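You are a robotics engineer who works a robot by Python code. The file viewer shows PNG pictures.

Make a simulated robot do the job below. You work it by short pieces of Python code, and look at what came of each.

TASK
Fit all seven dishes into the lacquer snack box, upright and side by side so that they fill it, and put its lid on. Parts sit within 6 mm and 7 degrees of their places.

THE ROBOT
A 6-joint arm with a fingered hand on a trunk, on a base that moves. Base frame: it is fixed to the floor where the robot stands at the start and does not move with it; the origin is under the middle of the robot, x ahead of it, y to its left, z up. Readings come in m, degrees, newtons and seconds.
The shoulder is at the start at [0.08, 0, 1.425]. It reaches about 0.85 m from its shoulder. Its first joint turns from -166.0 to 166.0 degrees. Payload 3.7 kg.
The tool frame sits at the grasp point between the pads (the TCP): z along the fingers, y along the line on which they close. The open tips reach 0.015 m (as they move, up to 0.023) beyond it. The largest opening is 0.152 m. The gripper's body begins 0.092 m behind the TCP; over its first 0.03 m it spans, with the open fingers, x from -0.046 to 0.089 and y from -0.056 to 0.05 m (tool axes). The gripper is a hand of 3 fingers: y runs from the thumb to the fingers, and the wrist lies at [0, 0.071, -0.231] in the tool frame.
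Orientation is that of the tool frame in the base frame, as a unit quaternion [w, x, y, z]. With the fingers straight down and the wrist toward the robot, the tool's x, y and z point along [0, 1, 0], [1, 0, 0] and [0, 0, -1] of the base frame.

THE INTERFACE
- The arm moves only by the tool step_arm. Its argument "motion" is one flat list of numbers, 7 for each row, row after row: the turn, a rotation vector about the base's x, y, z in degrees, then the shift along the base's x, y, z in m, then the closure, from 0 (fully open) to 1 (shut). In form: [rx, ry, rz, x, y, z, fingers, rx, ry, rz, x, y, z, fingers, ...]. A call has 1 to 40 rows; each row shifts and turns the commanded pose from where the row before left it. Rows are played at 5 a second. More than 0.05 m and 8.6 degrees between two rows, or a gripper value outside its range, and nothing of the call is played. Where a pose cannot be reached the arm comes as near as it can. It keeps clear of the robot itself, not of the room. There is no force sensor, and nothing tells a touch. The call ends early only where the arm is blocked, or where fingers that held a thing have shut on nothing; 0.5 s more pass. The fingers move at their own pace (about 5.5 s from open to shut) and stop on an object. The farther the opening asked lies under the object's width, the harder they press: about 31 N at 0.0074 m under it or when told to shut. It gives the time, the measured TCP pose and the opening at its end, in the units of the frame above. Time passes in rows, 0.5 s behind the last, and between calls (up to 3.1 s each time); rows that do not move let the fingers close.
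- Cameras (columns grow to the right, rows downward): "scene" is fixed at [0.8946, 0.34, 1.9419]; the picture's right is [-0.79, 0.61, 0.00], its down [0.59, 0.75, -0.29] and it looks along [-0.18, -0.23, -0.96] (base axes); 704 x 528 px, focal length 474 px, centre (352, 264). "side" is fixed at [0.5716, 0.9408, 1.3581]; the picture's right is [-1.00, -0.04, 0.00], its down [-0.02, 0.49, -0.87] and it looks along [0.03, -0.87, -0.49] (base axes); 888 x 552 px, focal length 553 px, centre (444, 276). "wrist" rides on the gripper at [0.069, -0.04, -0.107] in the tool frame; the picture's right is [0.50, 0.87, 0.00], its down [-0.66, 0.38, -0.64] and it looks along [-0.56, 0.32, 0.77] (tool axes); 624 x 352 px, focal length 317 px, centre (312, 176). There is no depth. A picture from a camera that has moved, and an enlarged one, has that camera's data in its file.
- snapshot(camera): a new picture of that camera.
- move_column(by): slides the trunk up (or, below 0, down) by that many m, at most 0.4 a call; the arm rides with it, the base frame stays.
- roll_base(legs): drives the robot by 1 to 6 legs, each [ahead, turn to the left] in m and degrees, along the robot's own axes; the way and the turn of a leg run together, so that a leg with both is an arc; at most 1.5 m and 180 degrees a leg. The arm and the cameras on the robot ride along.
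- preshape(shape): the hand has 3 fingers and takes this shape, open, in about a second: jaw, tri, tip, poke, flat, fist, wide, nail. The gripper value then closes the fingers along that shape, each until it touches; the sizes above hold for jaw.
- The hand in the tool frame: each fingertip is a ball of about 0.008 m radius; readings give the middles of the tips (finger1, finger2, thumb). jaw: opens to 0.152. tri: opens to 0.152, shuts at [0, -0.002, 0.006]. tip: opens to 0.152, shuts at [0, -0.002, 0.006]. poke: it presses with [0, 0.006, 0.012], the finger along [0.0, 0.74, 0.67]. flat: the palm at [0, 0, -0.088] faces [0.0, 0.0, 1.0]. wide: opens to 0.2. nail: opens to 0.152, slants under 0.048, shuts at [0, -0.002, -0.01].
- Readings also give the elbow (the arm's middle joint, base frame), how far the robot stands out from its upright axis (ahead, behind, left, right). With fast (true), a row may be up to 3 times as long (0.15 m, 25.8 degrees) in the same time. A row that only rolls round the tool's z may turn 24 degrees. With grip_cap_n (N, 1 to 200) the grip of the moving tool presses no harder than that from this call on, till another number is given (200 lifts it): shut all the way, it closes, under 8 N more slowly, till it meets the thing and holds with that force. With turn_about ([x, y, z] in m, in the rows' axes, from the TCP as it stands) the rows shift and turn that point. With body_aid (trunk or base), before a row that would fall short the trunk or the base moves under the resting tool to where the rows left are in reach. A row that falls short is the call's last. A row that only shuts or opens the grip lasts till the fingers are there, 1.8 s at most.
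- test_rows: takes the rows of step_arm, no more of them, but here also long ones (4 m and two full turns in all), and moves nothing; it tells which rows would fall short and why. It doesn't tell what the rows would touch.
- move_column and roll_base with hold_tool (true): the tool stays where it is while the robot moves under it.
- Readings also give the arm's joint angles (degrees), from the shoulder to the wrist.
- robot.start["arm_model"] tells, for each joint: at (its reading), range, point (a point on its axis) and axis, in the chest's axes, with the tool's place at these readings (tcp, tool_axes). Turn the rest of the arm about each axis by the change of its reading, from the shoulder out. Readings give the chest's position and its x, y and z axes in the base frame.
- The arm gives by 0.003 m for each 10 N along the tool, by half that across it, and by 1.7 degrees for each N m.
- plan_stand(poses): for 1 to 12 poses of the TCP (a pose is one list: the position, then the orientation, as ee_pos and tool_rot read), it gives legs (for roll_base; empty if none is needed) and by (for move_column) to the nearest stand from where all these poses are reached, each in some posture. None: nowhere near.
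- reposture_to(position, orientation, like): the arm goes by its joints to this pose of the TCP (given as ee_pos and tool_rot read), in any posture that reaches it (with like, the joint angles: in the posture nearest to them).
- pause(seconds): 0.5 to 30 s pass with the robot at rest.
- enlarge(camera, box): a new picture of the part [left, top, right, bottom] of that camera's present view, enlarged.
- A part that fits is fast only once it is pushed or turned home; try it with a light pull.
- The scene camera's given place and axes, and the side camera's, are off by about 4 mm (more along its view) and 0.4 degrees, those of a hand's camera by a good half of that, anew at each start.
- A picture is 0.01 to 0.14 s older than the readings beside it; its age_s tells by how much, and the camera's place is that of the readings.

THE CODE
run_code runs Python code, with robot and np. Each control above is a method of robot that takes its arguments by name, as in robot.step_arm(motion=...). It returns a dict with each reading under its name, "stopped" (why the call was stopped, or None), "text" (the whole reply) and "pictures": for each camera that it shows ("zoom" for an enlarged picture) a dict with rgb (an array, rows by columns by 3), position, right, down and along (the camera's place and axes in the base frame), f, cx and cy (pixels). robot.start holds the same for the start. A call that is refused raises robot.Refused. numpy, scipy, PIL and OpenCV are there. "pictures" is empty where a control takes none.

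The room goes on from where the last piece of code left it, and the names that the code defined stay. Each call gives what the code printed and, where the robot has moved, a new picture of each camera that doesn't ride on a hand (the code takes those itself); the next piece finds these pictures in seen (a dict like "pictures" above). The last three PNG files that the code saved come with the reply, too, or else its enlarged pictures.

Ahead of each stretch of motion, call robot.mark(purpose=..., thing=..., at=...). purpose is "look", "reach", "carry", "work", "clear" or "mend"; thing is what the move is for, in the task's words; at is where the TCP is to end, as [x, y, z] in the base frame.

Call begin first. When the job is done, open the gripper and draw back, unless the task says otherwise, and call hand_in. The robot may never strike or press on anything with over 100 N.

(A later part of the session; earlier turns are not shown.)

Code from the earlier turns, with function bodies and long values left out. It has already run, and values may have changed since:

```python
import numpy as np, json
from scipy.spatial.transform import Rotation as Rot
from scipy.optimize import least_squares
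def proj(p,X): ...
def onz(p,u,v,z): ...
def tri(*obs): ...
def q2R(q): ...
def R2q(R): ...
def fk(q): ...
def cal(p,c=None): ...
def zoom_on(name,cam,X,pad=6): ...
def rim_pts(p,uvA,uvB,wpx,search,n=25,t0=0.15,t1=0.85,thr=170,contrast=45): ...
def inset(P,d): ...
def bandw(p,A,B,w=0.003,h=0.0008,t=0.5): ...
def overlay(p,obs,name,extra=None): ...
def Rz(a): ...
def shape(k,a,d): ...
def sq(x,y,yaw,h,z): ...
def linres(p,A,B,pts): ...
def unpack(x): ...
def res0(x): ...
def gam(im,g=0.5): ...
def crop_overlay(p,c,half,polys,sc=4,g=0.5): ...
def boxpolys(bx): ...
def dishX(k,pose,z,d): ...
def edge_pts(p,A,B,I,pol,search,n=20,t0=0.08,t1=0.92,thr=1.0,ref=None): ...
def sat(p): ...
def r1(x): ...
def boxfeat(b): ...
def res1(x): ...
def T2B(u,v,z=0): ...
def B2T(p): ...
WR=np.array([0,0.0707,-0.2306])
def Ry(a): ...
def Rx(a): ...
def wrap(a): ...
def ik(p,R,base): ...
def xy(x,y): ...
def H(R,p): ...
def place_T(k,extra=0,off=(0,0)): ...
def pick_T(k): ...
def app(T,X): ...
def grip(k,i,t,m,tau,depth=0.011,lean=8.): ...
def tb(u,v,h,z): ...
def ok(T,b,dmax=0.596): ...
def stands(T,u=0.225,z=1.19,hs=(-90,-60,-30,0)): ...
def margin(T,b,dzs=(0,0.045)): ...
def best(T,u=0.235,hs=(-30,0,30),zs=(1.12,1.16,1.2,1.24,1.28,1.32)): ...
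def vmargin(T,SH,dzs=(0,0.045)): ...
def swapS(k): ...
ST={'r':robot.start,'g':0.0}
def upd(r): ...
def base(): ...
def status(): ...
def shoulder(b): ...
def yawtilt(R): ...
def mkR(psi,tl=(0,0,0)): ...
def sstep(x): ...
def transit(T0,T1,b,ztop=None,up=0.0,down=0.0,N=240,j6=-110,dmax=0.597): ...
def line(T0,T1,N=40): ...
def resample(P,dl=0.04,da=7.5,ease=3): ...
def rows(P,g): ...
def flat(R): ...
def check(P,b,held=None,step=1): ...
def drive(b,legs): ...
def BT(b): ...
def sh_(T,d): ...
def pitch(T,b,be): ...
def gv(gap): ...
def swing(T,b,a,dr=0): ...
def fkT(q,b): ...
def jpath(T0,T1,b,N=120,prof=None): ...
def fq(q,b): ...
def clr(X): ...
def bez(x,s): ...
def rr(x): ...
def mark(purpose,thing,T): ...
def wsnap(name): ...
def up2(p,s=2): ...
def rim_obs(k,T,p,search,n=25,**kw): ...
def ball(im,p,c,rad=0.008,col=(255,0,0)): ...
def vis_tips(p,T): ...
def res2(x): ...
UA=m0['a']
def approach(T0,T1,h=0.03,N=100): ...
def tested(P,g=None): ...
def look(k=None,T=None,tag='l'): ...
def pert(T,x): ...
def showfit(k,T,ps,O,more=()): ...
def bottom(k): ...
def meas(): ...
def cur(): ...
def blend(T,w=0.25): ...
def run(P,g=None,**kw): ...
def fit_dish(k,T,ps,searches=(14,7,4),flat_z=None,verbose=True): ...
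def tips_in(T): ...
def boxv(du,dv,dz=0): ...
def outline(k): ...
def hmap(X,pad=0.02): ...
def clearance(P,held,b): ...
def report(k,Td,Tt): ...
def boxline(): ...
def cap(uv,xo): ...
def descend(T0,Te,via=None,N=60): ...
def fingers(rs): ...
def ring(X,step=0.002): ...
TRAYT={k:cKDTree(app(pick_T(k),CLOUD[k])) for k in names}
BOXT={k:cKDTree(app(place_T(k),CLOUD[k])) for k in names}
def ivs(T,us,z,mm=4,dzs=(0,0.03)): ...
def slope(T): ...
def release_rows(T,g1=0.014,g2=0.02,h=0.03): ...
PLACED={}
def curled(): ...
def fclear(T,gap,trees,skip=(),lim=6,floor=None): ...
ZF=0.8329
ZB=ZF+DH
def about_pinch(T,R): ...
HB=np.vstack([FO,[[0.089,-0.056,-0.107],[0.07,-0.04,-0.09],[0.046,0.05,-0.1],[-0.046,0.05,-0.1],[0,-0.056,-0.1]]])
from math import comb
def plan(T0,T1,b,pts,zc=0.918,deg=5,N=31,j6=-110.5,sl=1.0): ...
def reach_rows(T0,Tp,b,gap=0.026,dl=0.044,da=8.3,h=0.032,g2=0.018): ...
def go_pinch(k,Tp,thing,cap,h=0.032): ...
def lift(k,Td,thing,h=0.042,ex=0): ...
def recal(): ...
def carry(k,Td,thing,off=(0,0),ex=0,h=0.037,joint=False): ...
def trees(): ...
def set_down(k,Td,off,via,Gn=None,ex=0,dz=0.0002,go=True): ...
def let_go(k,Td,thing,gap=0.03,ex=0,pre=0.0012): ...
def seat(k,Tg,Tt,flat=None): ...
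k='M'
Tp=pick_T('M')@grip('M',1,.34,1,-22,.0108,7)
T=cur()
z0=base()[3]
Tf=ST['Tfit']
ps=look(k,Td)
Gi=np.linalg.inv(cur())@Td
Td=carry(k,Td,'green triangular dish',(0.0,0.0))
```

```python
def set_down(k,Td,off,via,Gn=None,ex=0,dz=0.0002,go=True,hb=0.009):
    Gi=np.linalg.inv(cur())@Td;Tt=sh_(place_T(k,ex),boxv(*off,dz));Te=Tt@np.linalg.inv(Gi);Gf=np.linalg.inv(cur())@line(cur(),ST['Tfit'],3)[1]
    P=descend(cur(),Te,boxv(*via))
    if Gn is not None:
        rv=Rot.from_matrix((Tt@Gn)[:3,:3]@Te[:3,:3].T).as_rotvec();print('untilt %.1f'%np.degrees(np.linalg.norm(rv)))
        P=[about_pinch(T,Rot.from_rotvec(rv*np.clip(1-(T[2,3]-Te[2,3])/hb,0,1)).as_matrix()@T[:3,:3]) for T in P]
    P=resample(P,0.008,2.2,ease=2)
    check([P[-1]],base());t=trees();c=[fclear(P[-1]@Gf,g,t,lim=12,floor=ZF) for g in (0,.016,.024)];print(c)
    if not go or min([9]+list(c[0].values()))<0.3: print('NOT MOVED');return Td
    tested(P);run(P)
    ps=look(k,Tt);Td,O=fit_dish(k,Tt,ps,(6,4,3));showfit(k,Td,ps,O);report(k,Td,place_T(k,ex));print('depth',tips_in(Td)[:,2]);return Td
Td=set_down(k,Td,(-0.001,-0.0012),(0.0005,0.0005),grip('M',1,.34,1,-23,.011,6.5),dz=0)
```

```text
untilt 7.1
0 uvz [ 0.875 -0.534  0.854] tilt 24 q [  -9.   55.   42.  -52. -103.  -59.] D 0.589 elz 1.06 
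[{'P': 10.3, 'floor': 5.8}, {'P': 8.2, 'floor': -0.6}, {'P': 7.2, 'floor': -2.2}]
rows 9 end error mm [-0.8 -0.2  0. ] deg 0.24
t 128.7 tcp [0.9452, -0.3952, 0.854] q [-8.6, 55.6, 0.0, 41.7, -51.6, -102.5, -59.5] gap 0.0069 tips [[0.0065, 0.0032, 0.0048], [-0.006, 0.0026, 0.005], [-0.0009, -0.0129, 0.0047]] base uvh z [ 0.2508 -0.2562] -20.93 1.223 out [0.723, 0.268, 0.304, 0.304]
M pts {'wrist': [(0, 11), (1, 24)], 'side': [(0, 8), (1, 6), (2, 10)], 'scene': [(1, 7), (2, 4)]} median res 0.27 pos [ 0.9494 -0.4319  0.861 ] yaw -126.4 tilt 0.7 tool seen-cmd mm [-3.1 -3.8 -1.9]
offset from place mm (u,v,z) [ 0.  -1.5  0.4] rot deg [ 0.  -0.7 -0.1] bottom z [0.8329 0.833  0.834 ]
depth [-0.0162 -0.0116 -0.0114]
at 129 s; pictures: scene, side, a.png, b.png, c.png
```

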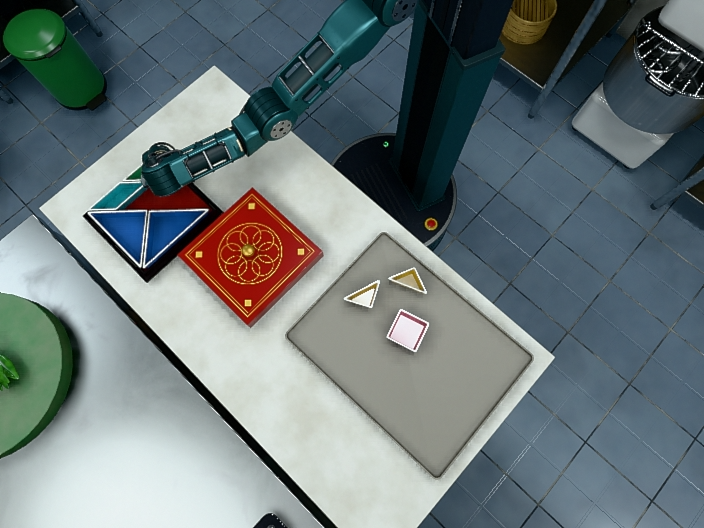

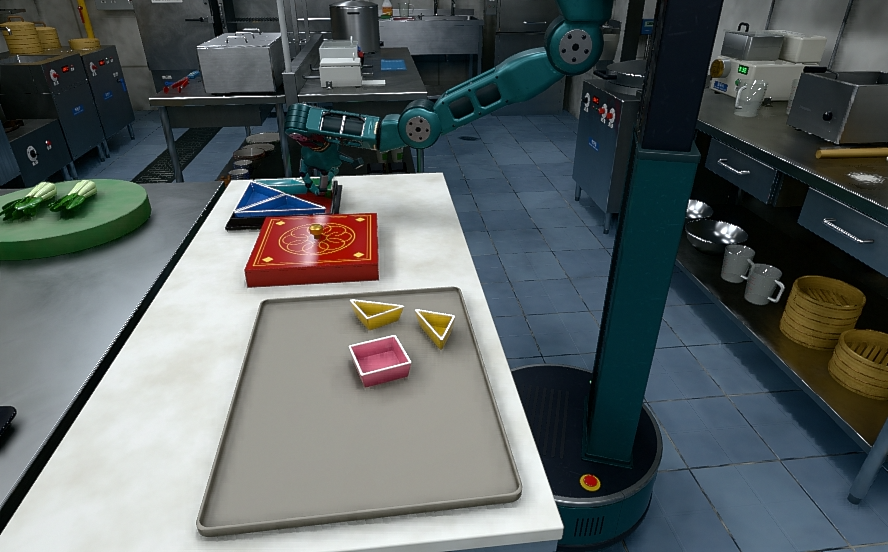

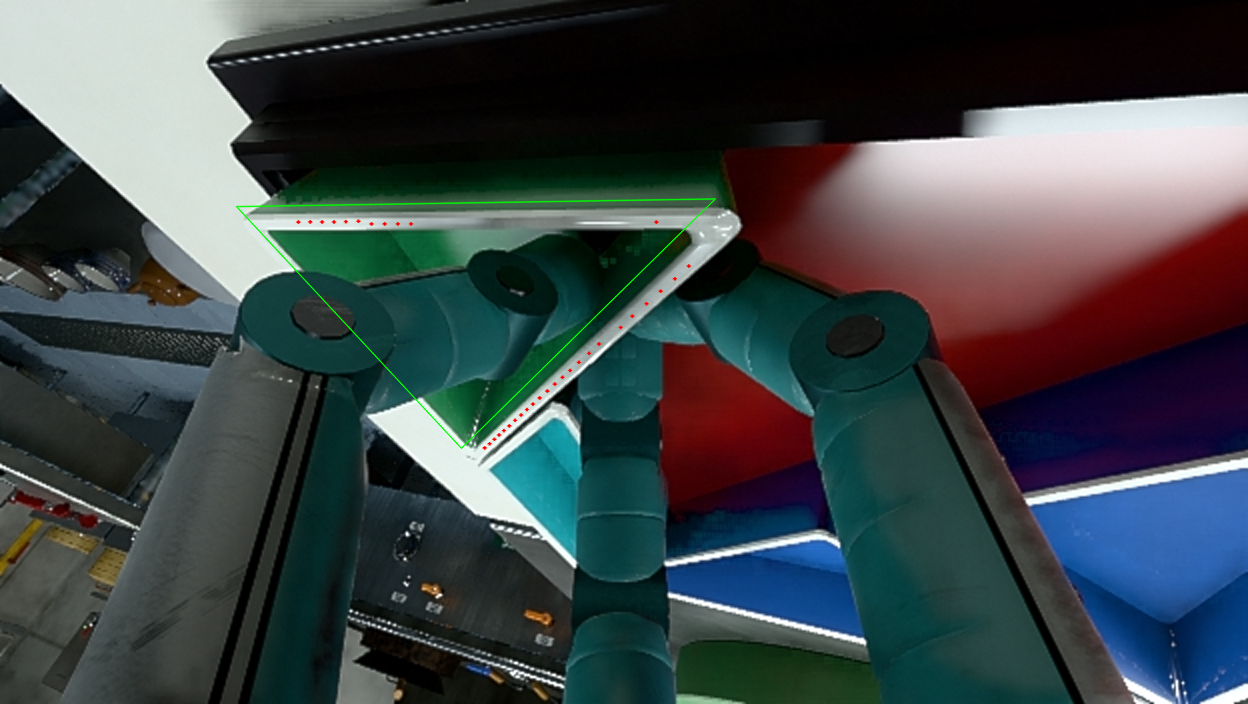

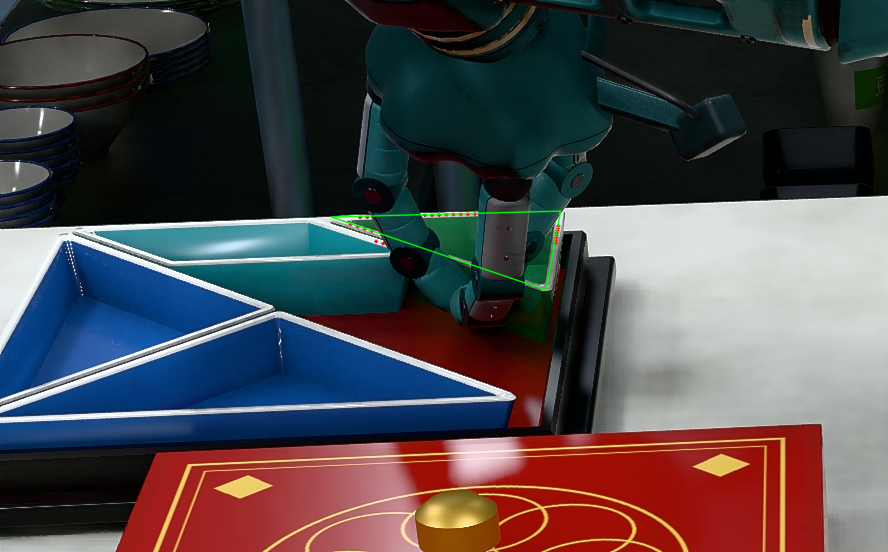

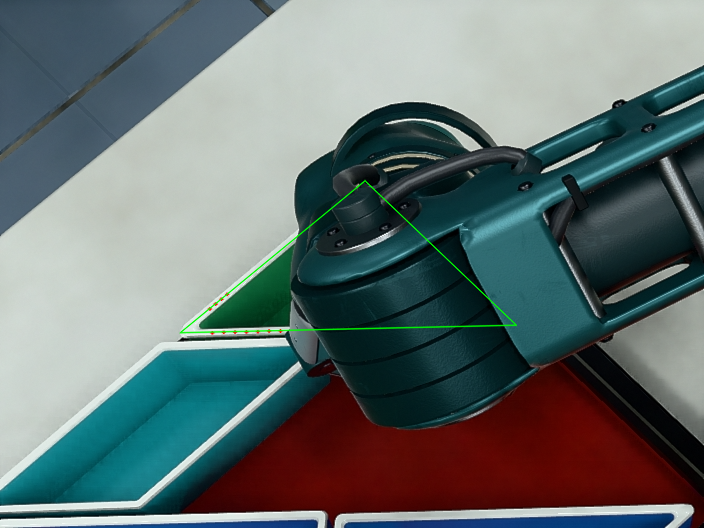

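```python
def let_go(thing,gap,gap2=None,h=0.03,need=0.0215):
    T=cur();d=slope(T);mark('clear',thing,sh_(T,d*h))
    run([T,T],[gv(gap)])
    t=np.array(ST['r']['fingertips']);sep=t[:2,1].mean()-t[2,1];print('separation',sep)
    if sep<need: raise RuntimeError('fingers still on the wall')
    T=cur();run([T]+[sh_(T,d*x) for x in (0.004,0.011,0.02,h)],gv(gap2 or gap))
let_go('green triangular dish',0.017,0.022,0.032);seat('M',Td,place_T('M'),ZB)
t_=trees();t_['S2']=BOXT['S2'];b=base()
for t in (.40,.45,.5):
    for tau in (0,5):
        A=pick_T('S2')@grip('S2',0,t,1,tau,.0125,8);B=place_T('S2')@grip('S2',0,t,1,tau,.0125,10)
        print(t,tau,'pick',[fclear(A,g,{x:TRAYT[x] for x in ('S2','S1','Q')},lim=9,floor=.8234) for g in (.018,.022,.026)],'place',[fclear(B,g,t_,lim=9,floor=ZF) for g in (0,.018,.026)],int(vmargin(A,shoulder(b)[None])[0][0]))
```

```text
rows 1 end error mm [-0.7 -0.2  0.1] deg 0.18
t 130.0 tcp [0.9451, -0.3952, 0.8541] q [-8.6, 55.5, 0.0, 41.7, -51.6, -102.5, -59.5] gap 0.0178 tips [[0.0126, 0.0063, 0.0054], [-0.0124, 0.0077, 0.0052], [0.0, -0.0158, 0.0048]] base uvh z [ 0.2509 -0.2561] -20.94 1.223 out [0.729, 0.268, 0.304, 0.304]
separation 0.0228
rows 4 end error mm [ 0.5 -1.2  0.5] deg 0.13
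t 131.3 tcp [0.9489, -0.3925, 0.8865] q [-9.0, 56.9, 0.0, 45.8, -52.7, -106.1, -63.6] gap 0.0211 tips [[0.0165, 0.0097, 0.0061], [-0.0167, 0.0099, 0.0074], [0.0002, -0.0188, 0.0055]] base uvh z [ 0.2508 -0.256 ] -20.93 1.223 out [0.734, 0.268, 0.304, 0.304]
M seated [('si', 0, 21), ('si', 1, 5), ('si', 2, 10), ('sc', 1, 3), ('sc', 2, 6)] offset from place mm (u,v,z) [-0.5 -2.1  0. ] rot deg [-0.  -0.   0.6] bottom z [0.8329 0.8329 0.8329]
0.4 0 pick [{'S2': 2.6, 'floor': 4.2}, {'S2': 2.7, 'floor': 4.0}, {'S2': 1.6, 'floor': 3.9}] place [{'L2': -0.0, 'S2': -2.6, 'floor': 7.6}, {'L2': -0.6, 'S2': 2.5, 'floor': 3.7}, {'L2': -3.2, 'S2': 2.2, 'floor': 3.4}] 5
0.4 5 pick [{'S2': 2.5, 'floor': 2.9}, {'S2': 1.9, 'floor': 2.6}, {'S2': 0.9, 'floor': 2.3}] place [{'L2': 2.6, 'S2': -2.7, 'floor': 7.1}, {'L2': 2.0, 'M': 8.9, 'S2': 2.4, 'floor': 2.5}, {'L2': -0.7, 'M': 6.8, 'S2': 1.5, 'floor': 1.8}] 3
0.45 0 pick [{'S2': 1.5, 'floor': 4.2}, {'S2': 0.4, 'floor': 4.0}, {'S2': -0.8, 'floor': 3.9}] place [{'L2': 2.9, 'S2': -2.6, 'floor': 7.6}, {'L2': 1.9, 'S2': 2.2, 'floor': 3.7}, {'L2': -0.3, 'P': 7.9, 'M': 8.0, 'S2': -0.1, 'floor': 3.4}] 5
0.45 5 pick [{'S2': 0.7, 'floor': 2.9}, {'S2': -0.3, 'floor': 2.6}, {'S2': -1.4, 'floor': 2.3}] place [{'L2': 5.6, 'M': 8.1, 'S2': -2.7, 'floor': 7.1}, {'L2': 5.1, 'M': 6.4, 'S2': 1.4, 'floor': 2.5}, {'L2': 2.5, 'P': 7.0, 'M': 4.3, 'S2': -0.8, 'floor': 1.8}] 4
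0.5 0 pick [{'S2': -0.8, 'floor': 4.2}, {'S2': -2.0, 'floor': 4.0}, {'S2': -3.1, 'floor': 3.9}] place [{'L2': 5.6, 'M': 8.8, 'S2': -2.6, 'floor': 7.6}, {'L2': 4.6, 'P': 7.8, 'M': 7.6, 'S2': -0.2, 'floor': 3.7}, {'L2': 2.2, 'P': 5.6, 'M': 5.3, 'S2': -2.3, 'floor': 3.4}] 5
0.5 5 pick [{'S2': -1.5, 'floor': 2.9}, {'S2': -2.6, 'floor': 2.6}, {'S2': -3.8, 'floor': 2.3}] place [{'L2': 8.8, 'M': 5.4, 'S2': -2.6, 'floor': 7.1}, {'L2': 7.8, 'P': 6.9, 'M': 4.0, 'S2': -0.9, 'floor': 2.5}, {'L2': 5.5, 'P': 4.8, 'M': 1.7, 'S2': -3.0, 'floor': 1.8}] 4
at 131 s; pictures: scene, side, a.png, b.png
```

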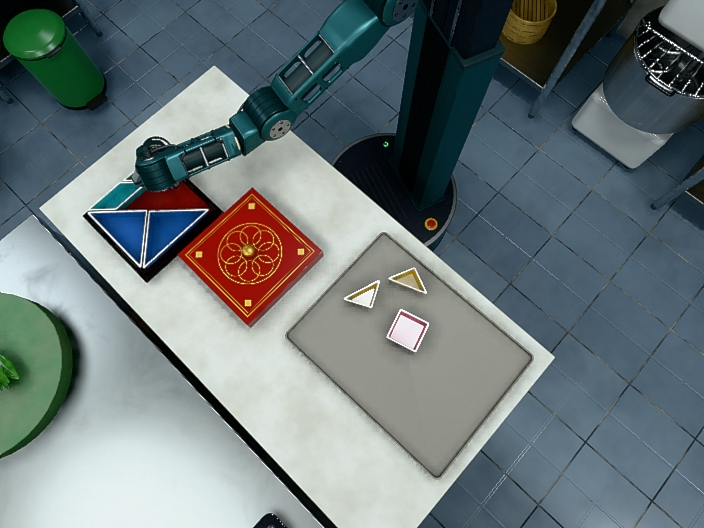

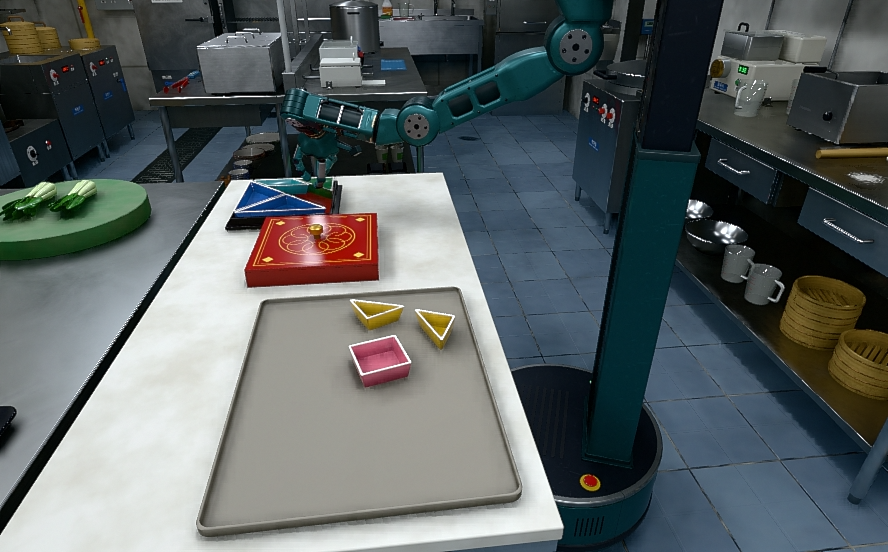

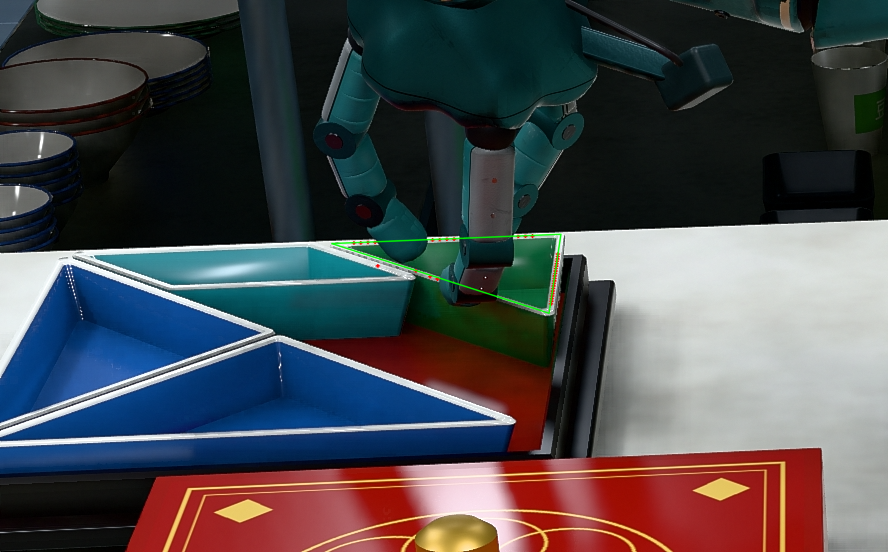

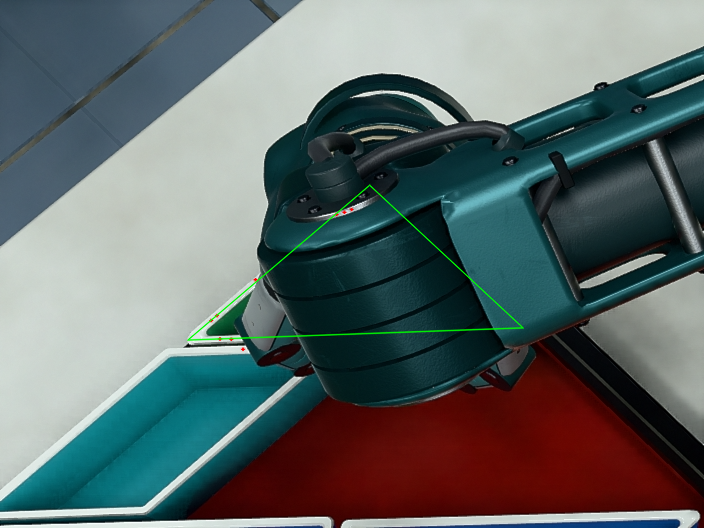

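```python
for t,tau,dp,ln in [(.42,5,.0105,12),(.44,2,.0105,12),(.43,3,.010,8),(.44,0,.0105,10),(.44,3,.0105,15)]:
    A=pick_T('S2')@grip('S2',0,t,1,tau,dp,ln);B=place_T('S2')@grip('S2',0,t,1,tau,dp,ln)
    print(t,tau,dp,ln,'pick',[fclear(A,g,{x:TRAYT[x] for x in ('S2','S1','Q')},lim=9) for g in (.018,.022,.026)],'place',[fclear(B,g,t_,lim=6) for g in (0,.018,.026)]);check([A,sh_(A,[0,0,.04])],b)
```

```text
0.42 5 0.0105 12 pick [{'S2': 2.4}, {'S2': 3.0}, {'S2': 2.0}] place [{'L2': 4.4, 'S2': -2.7}, {'L2': 3.8, 'S2': 2.3}, {'L2': 1.1, 'S2': 2.0}]
0 uvz [0.629 0.07  0.845] tilt 13 q [-62.  19. 112.  23. -83. 164.] D 0.401 elz 0.91 
1 uvz [0.629 0.07  0.885] tilt 13 q [-62.  23. 116.  23. -90. 167.] D 0.386 elz 0.92 
0.44 2 0.0105 12 pick [{'S2': 2.4}, {'S2': 2.5}, {'S2': 1.3}] place [{'L2': 4.0, 'S2': -2.7}, {'L2': 3.4, 'S2': 2.3}, {'L2': 0.8, 'S2': 1.4}]
0 uvz [0.63  0.069 0.845] tilt 12 q [-64.  18. 113.  20. -83. 164.] D 0.396 elz 0.91 
1 uvz [0.63  0.069 0.885] tilt 12 q [-64.  22. 117.  20. -90. 166.] D 0.381 elz 0.92 
0.43 3 0.01 8 pick [{'S2': 2.5}, {'S2': 1.9}, {'S2': 0.8}] place [{'L2': 5.1, 'S2': -2.7}, {'L2': 4.3, 'S2': 2.5}, {'L2': 1.6, 'S2': 1.0}]
0 uvz [0.629 0.07  0.846] tilt 9 q [-64.  21. 110.  19. -87. 165.] D 0.407 elz 0.92 
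1 uvz [0.629 0.07  0.886] tilt 9 q [-64.  25. 114.  19. -94. 167.] D 0.393 elz 0.93 
0.44 0 0.0105 10 pick [{'S2': 2.4}, {'S2': 2.2}, {'S2': 1.1}] place [{'L2': 3.3, 'S2': -2.7}, {'L2': 2.7, 'S2': 2.4}, {'L2': 0.2, 'S2': 1.2}]
0 uvz [0.63  0.069 0.845] tilt 10 q [-65.  19. 113.  17. -84. 164.] D 0.398 elz 0.91 
1 uvz [0.63  0.069 0.885] tilt 10 q [-65.  23. 116.  16. -92. 166.] D 0.383 elz 0.92 
0.44 3 0.0105 15 pick [{'S2': 2.3}, {'S2': 3.0}, {'S2': 1.9}] place [{'L2': 4.0, 'S2': -2.6}, {'L2': 3.2, 'S2': 2.2}, {'L2': 0.7, 'S2': 2.0}]
0 uvz [0.63  0.069 0.845] tilt 15 q [-62.  16. 114.  23. -80. 163.] D 0.392 elz 0.91 
1 uvz [0.63  0.069 0.885] tilt 15 q [-62.  20. 118.  22. -87. 166.] D 0.376 elz 0.92
at 131 s; pictures: none, as the robot has not moved
```

```python
def go_pinch(k,Tp,thing,cap,h=0.032,gap=0.026):
    b=base();Pa,ga=reach_rows(cur(),Tp,b,gap=gap,dl=0.046,da=8.55,h=h);Pa+= [Tp,Tp];ga+=[ga[-1],1];clearance(Pa,HB,b)
    E=np.array([ik(T[:3,3],T[:3,:3],b)[2] for T in Pa]);assert (E[:,2]-0.05-hmap(E,0.06)).min()>0.01,'elbow'
    tested(Pa,ga);mark('reach',thing,Tp)
    if len(Pa)>41:
        run(Pa[:-7],ga[:-7]);run([cur()]+Pa[-7:],ga[-7:],grip_cap_n=cap)
    else: run(Pa,ga,grip_cap_n=cap)
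    upd(robot.pause(seconds=0.5));status()
    for x in list(PLACED)[-2:]: seat(x,PLACED[x],place_T(x,EX.get(x,0)),ZB)
    ps=look(k,pick_T(k));Td,O=fit_dish(k,pick_T(k),ps,(16,8,4));showfit(k,Td,ps[:2],O);print('bottom',app(Td,bottom(k))[:,2],'depth',tips_in(Td)[:,2]);return Td
EX={'Q':-90}
k='S2';GS2=grip('S2',0,.43,1,4,.0105,12);Tp=pick_T(k)@GS2
Td=go_pinch(k,Tp,'small yellow triangular dish',12,gap=0.023)
```

```text
clear mm [11, 18, 30, 47, 60, 71, 77, 71, 67, 65, 67, 71, 59, 66, 35, 35, 41, 42, 52, 74, 76, 77, 77, 91, 83, 79, 69, 50, 28, 15, 4, -5, -12, -15, -16, -16, -16] elbow 0.040 max joint step [ 3.  3.  0. 10.  4.  5. 10.] J6 min -111 J7 max 166
rows 36 end error mm [-0.5 -0.1 -0.6] deg 0.28
t 139.8 tcp [0.6109, 0.1643, 0.8442] q [-62.5, 18.4, 0.0, 112.4, 22.1, -82.7, 163.8] gap 0.0065 tips [[0.0052, 0.0045, 0.0057], [-0.0075, 0.004, 0.0035], [-0.0003, -0.0132, 0.0067]] base uvh z [ 0.2508 -0.2559] -20.93 1.223 out [0.342, 0.268, 0.49, 0.304]
t 140.3 tcp [0.6109, 0.1643, 0.8443] q [-62.5, 18.4, 0.0, 112.4, 22.2, -82.7, 163.8] gap 0.0065 tips [[0.0052, 0.0045, 0.0057], [-0.0075, 0.004, 0.0035], [-0.0003, -0.0132, 0.0067]] base uvh z [ 0.2508 -0.2559] -20.93 1.223 out [0.342, 0.268, 0.49, 0.304]
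P seated [('si', 0, 25), ('si', 1, 25), ('si', 2, 25), ('si', 3, 5), ('sc', 0, 25), ('sc', 1, 25), ('sc', 3, 25)] offset from place mm (u,v,z) [ 0.6 -2.5  0. ] rot deg [-0.  -0.   0.6] bottom z [0.8329 0.8329 0.833  0.8329]
M seated [('si', 0, 21), ('si', 1, 18), ('si', 2, 25), ('sc', 0, 25), ('sc', 1, 25), ('sc', 2, 15)] offset from place mm (u,v,z) [-0.6 -2.2  0. ] rot deg [-0.  -0.   0.6] bottom z [0.8329 0.8329 0.8329]
S2 pts {'wrist': [(0, 25), (1, 24), (2, 4)], 'side': [(0, 9), (1, 15), (2, 25)], 'scene': [(0, 14), (1, 10), (2, 25)]} median res 0.18 pos [0.6111 0.191  0.8515] yaw -150.1 tilt 2.6 tool seen-cmd mm [ 0.1 -0.1 -1. ]
bottom [0.8251 0.8235 0.8231] depth [-0.0153 -0.0126 -0.0118]
at 140 s; pictures: scene, side, a.png, b.png
```

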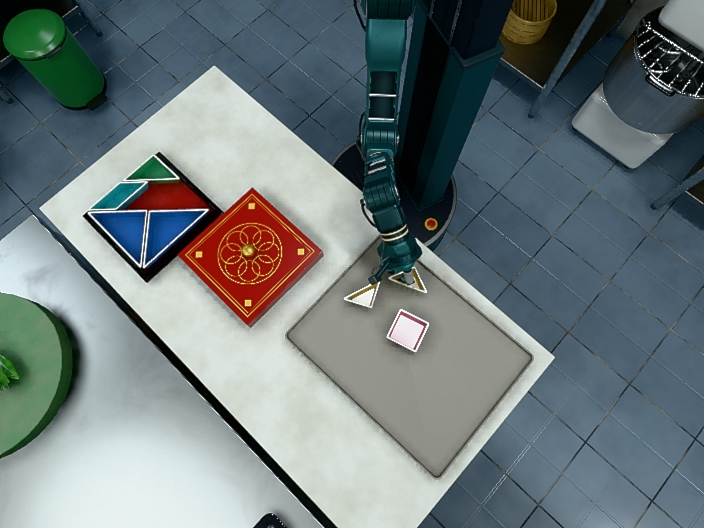

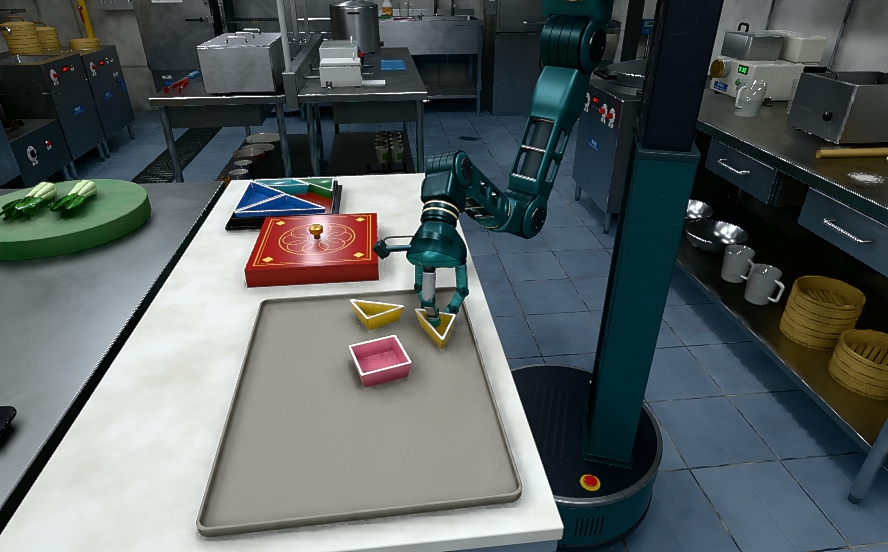

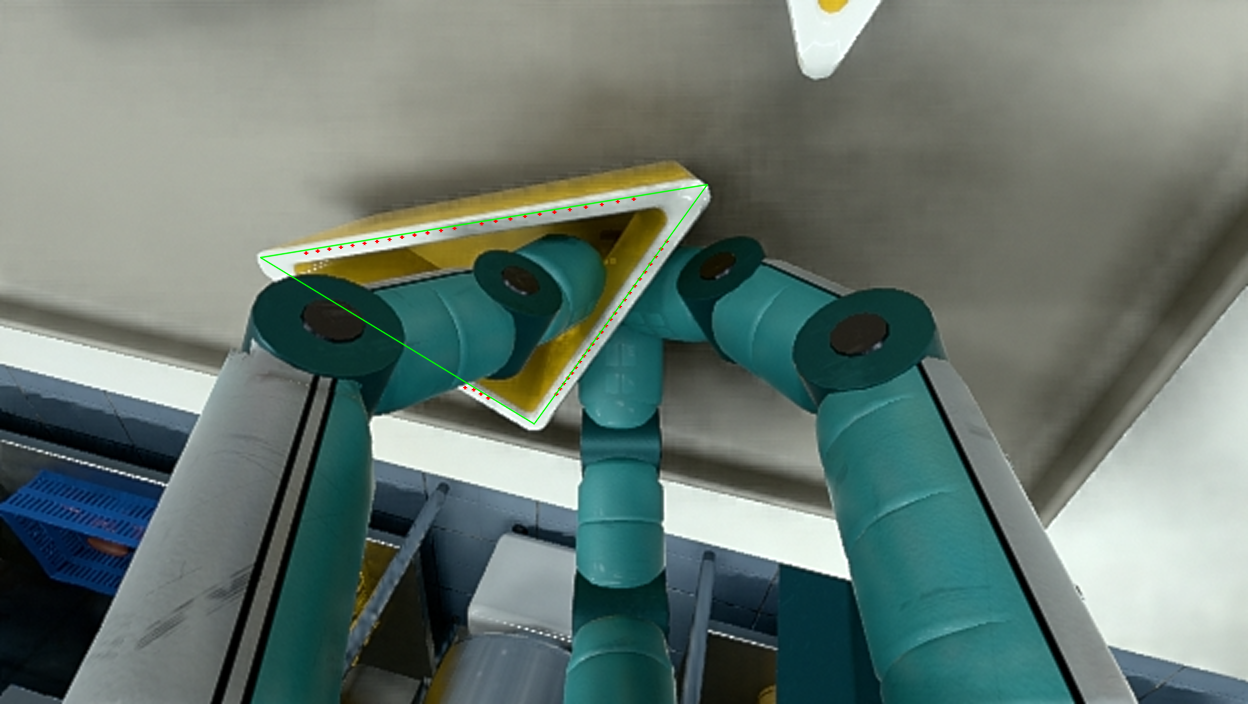

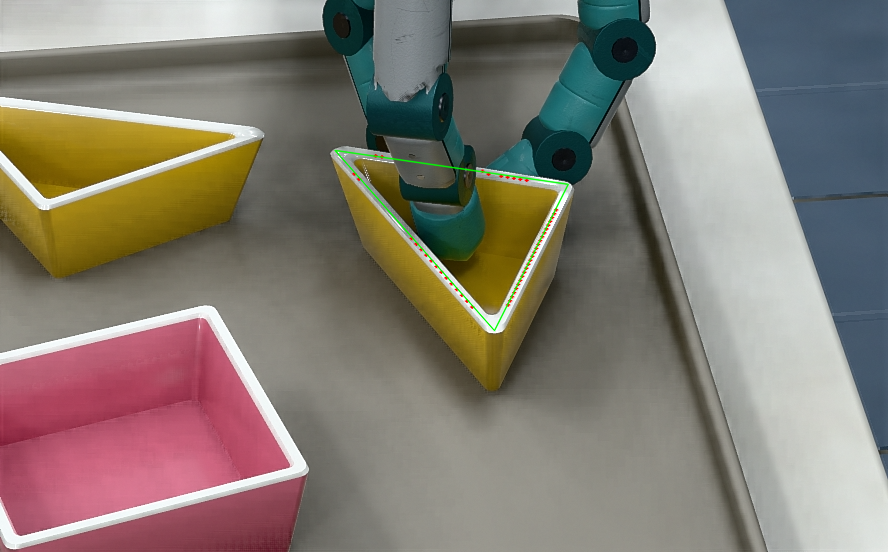

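```python
Td=lift(k,Td,'small yellow triangular dish',0.04)
def plan(T0,T1,b,pts,zc=0.918,deg=5,N=31,j6=-110.5,sl=1.0,upv=None,maxtilt=36):
    q0=ik(T0[:3,3],T0[:3,:3],b)[0];q1=ik(T1[:3,3],T1[:3,:3],b)[0];X0=app(T0,pts);X1=app(T1,pts)
    def Q(x,n):
        Cp=np.linspace(q0,q1,deg+1);Cp[1:-1]+=np.insert(x.reshape(deg-1,6),2,0,axis=1)*30;s=np.linspace(0,1,n)[:,None]
        return sum(comb(deg,i)*s**i*(1-s)**(deg-i)*Cp[i] for i in range(deg+1))
    j4=min(31,q0[3],q1[3]);j6=min(j6,q0[5],q1[5])
    def rs(x):
        q=Q(x,N);P=[fq(a,b) for a in q];X=np.array([app(T,pts) for T in P]);c=np.array([T[:3,3] for T in P]);w=np.array([app(T,WR) for T in P]);Rm=np.array([T[:3,:3] for T in P])
        zm=np.minimum(zc,np.minimum(X0[:,2].min()+sl*np.linalg.norm((X-X0)[...,:2],axis=2),X1[:,2].min()+sl*np.linalg.norm((X-X1)[...,:2],axis=2)))
        tl=[] if upv is None else 0.01*np.maximum(np.degrees(np.arccos(np.clip((Rm@upv)[:,2],-1,1)))-maxtilt,0)
        return np.r_[np.diff(c,axis=0).ravel(),0.4*np.diff(w,axis=0).ravel(),0.1*np.diff(Rm,axis=0).ravel(),0.001*np.diff(q,axis=0).ravel(),1.5*np.diff(c,2,axis=0).ravel(),0.15*np.maximum(c[:,2]-0.97,0),tl,
                     8*np.minimum((X[...,2]-zm).min(1),0),0.03*np.minimum(q[:,5]-j6,0),0.03*np.minimum(q[:,3]-j4,0),0.03*np.maximum(abs(q[:,6])-168,0)]
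    f=least_squares(rs,np.zeros(6*(deg-1)),max_nfev=100)
    P=[fq(a,b) for a in Q(f.x,200)];P[0]=T0.copy();P[-1]=T1.copy();return P
Gi=np.linalg.inv(cur())@Td;b=base();Th=sh_(place_T(k),boxv(-0.002,0,0.038))@np.linalg.inv(Gi)
P=resample(plan(cur(),Th,b,np.vstack([HB,app(Gi,bottom(k)),app(Gi,shape(k,UA,0))]),0.922,upv=Gi[:3,2]),0.044,8.4,ease=2)
check(P,b,app(Gi,bottom(k)),step=3);clearance(P,np.vstack([HB,app(Gi,outline(k))]),b);print([int(np.degrees(np.arccos(min(1,(T@Gi)[2,2])))) for T in P])
```

```text
rows 6 end error mm [-0.8 -0.2  0. ] deg 0.21
t 142.0 tcp [0.6105, 0.1642, 0.8847] q [-62.5, 22.5, 0.0, 116.2, 21.9, -90.1, 166.8] gap 0.0066 tips [[0.0058, 0.0035, 0.0059], [-0.0075, 0.004, 0.0035], [-0.0003, -0.0132, 0.0067]] base uvh z [ 0.2509 -0.2558] -20.93 1.223 out [0.342, 0.268, 0.49, 0.304]
S2 pts {'wrist': [(0, 23), (1, 25), (2, 4)], 'side': [(0, 11), (1, 19), (2, 25)], 'scene': [(0, 12), (1, 10), (2, 25)]} median res 0.16 pos [0.6111 0.1914 0.891 ] yaw -150.2 tilt 3.0 tool seen-cmd mm [ 0.3 -0.2 -1.4]
bottom [0.8646 0.8638 0.8617] depth [-0.0158 -0.0129 -0.0119]
0 uvz [0.629 0.069 0.885] tilt 13 q [-63.  23. 116.  22. -90. 167.] D 0.384 elz 0.92 low 0.862
3 uvz [0.687 0.043 0.944] tilt 20 q [-48.  36. 104.  46. -99. 161.] D 0.430 elz 0.97 low 0.919
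6 uvz [ 0.794 -0.001  1.001] tilt 21 q [ -37.   57.   70.   61. -104.  137.] D 0.537 elz 1.07 low 0.977
9 uvz [ 0.881 -0.054  0.997] tilt 10 q [ -34.   69.   47.   51. -108.  101.] D 0.581 elz 1.13 low 0.966
12 uvz [ 0.932 -0.099  0.989] tilt 17 q [ -32.   74.   37.   37. -110.   71.] D 0.594 elz 1.16 low 0.938
15 uvz [ 0.965 -0.136  0.985] tilt 27 q [ -32.   76.   32.   21. -111.   43.] D 0.599 elz 1.17 low 0.923
18 uvz [ 0.984 -0.166  0.983] tilt 33 q [ -31.   76.   30.    6. -112.   17.] D 0.601 elz 1.18 low 0.919
21 uvz [ 0.989 -0.195  0.978] tilt 33 q [ -31.   76.   30.  -10. -112.  -10.] D 0.601 elz 1.17 low 0.920
24 uvz [ 0.981 -0.23   0.971] tilt 28 q [ -30.   74.   33.  -26. -111.  -37.] D 0.599 elz 1.16 low 0.925
27 uvz [ 0.964 -0.277  0.965] tilt 20 q [ -29.   70.   38.  -40. -108.  -65.] D 0.594 elz 1.14 low 0.932
30 uvz [ 0.939 -0.338  0.963] tilt 15 q [ -27.   65.   46.  -53. -103.  -93.] D 0.584 elz 1.11 low 0.939
33 uvz [ 0.915 -0.417  0.959] tilt 20 q [ -22.   57.   58.  -58.  -92. -122.] D 0.562 elz 1.07 low 0.937
36 uvz [ 0.922 -0.496  0.913] tilt 18 q [ -10.   48.   70.  -35.  -71. -145.] D 0.536 elz 1.02 low 0.891
38 uvz [ 0.921 -0.52   0.891] tilt 15 q [  -4.   46.   70.  -22.  -66. -152.] D 0.535 elz 1.01 low 0.871
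clear mm [9, 20, 39, 66, 91, 112, 125, 130, 124, 113, 103, 94, 88, 72, 67, 64, 61, 60, 59, 59, 60, 61, 62, 64, 65, 68, 70, 73, 74, 77, 79, 80, 80, 75, 64, 48, 29, 16, 9] elbow 0.054 max joint step [ 7.  7.  0. 12. 12.  7. 13.] J6 min -112 J7 max 167
[2, 3, 5, 9, 11, 11, 8, 1, 4, 11, 17, 23, 29, 33, 38, 41, 44, 46, 48, 48, 48, 47, 45, 42, 39, 35, 31, 25, 20, 14, 9, 3, 3, 7, 10, 9, 5, 1, 0]
at 142 s; pictures: scene, side, a.png, b.png
```

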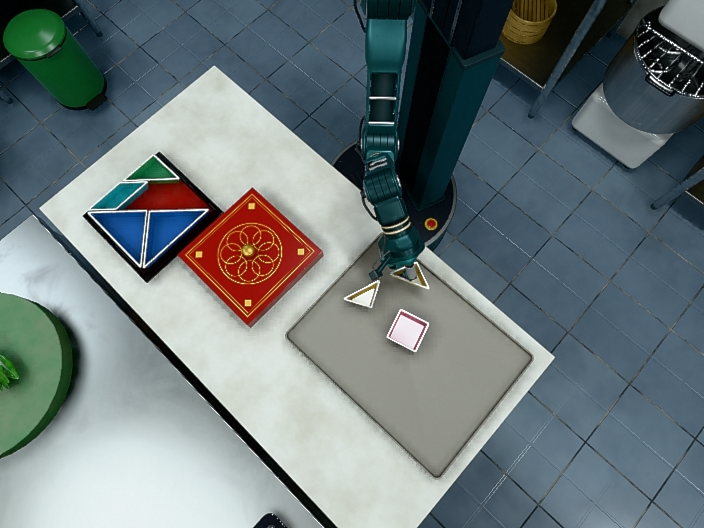

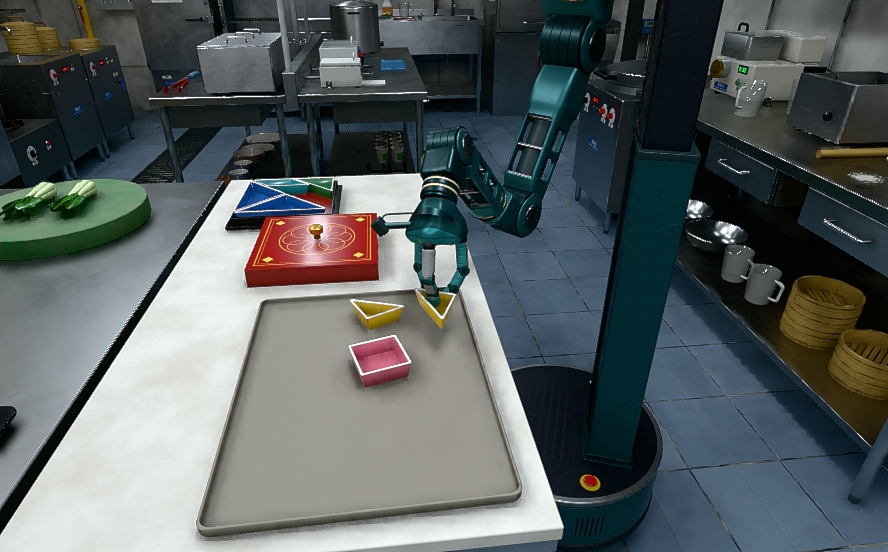

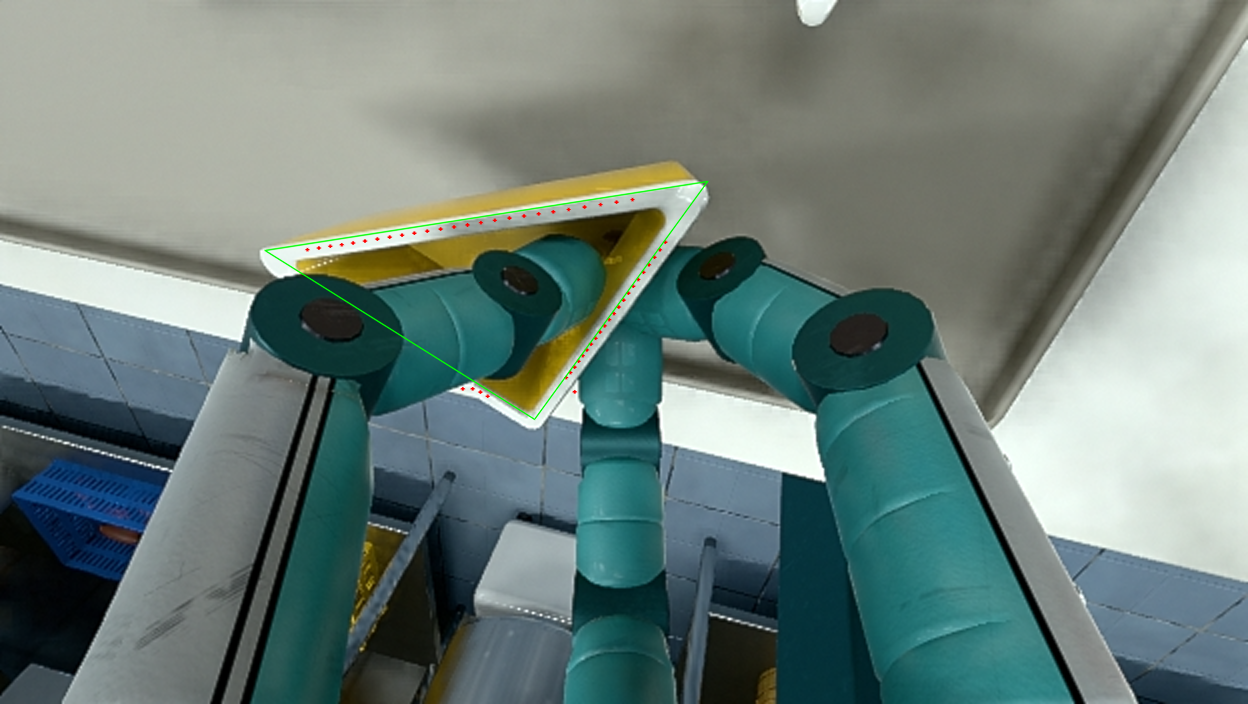

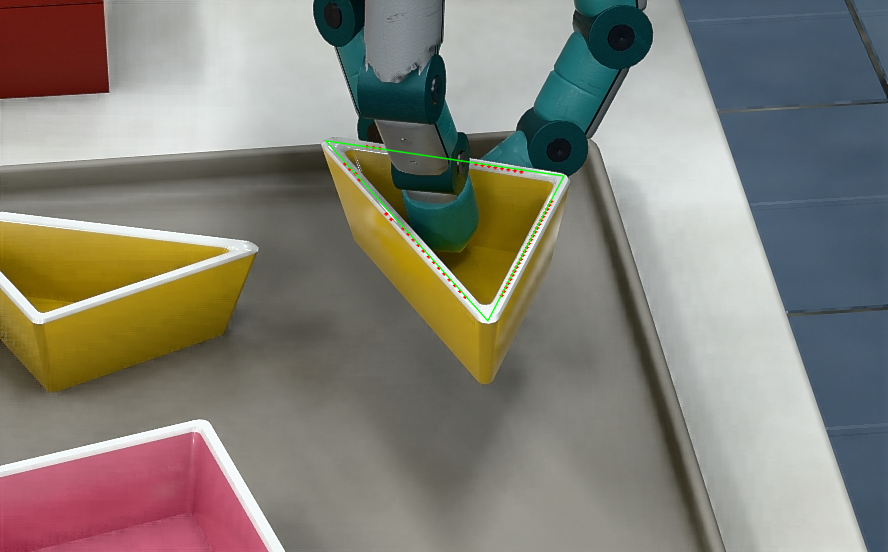

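```python
tested(P);mark('carry','small yellow triangular dish',place_T(k)@np.linalg.inv(Gi));run(P)
Tg=cur()@Gi;ps=look(k,Tg);Td,O=fit_dish(k,Tg,ps,(14,8,4));showfit(k,Td,ps,O);report(k,Td,place_T(k));print('depth',tips_in(Td)[:,2])
set_down(k,Td,(0.0014,-0.0019),(-0.002,0.001),None,go=False);set_down(k,Td,(0.0014,-0.0019),(-0.002,0.001),GS2,go=False)
```

```text
rows 38 end error mm [-0.  -1.4  1.2] deg 0.30
t 150.3 tcp [0.9891, -0.3754, 0.8923] q [-3.6, 46.0, 0.0, 70.4, -21.8, -65.8, -152.3] gap 0.0065 tips [[0.0074, 0.0039, 0.0066], [-0.0071, 0.0046, 0.0048], [0.0002, -0.0126, 0.0054]] base uvh z [ 0.2509 -0.256 ] -20.93 1.223 out [0.768, 0.268, 0.304, 0.304]
S2 pts {'wrist': [(0, 25), (1, 19), (2, 4)], 'side': [(0, 10), (1, 13), (2, 24)], 'scene': [(0, 7), (1, 11), (2, 25)]} median res 0.10 pos [ 1.014  -0.3844  0.8987] yaw 99.3 tilt 2.1 tool seen-cmd mm [ 0.6 -3.4 -3.5]
offset from place mm (u,v,z) [-2.2 -0.9 38.1] rot deg [-2.1  0.6  0.7] bottom z [0.87   0.8719 0.8711]
depth [-0.0186 -0.0158 -0.013 ]
0 uvz [ 0.924 -0.521  0.854] tilt 15 q [  -3.   45.   64.  -22.  -60. -148.] D 0.549 elz 1.01 
[{'L2': 4.3, 'L1': 10.1, 'P': 9.7, 'M': 7.5, 'floor': 6.4}, {'L2': 3.9, 'L1': 10.3, 'P': 8.2, 'M': 6.2, 'floor': 1.7}, {'L2': 1.7, 'L1': 9.6, 'P': 6.1, 'M': 4.0, 'floor': 0.9}]
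NOT MOVED
untilt 2.1
0 uvz [ 0.925 -0.521  0.854] tilt 13 q [  -3.   47.   62.  -21.  -61. -150.] D 0.554 elz 1.01 
[{'L2': 4.5, 'L1': 10.2, 'P': 9.6, 'M': 8.5, 'floor': 6.7}, {'L2': 4.1, 'L1': 10.3, 'P': 8.1, 'M': 7.2, 'floor': 2.2}, {'L2': 1.8, 'L1': 9.7, 'P': 6.0, 'M': 5.1, 'floor': 1.6}]
NOT MOVED
at 150 s; pictures: scene, side, a.png, b.png, c.png
```

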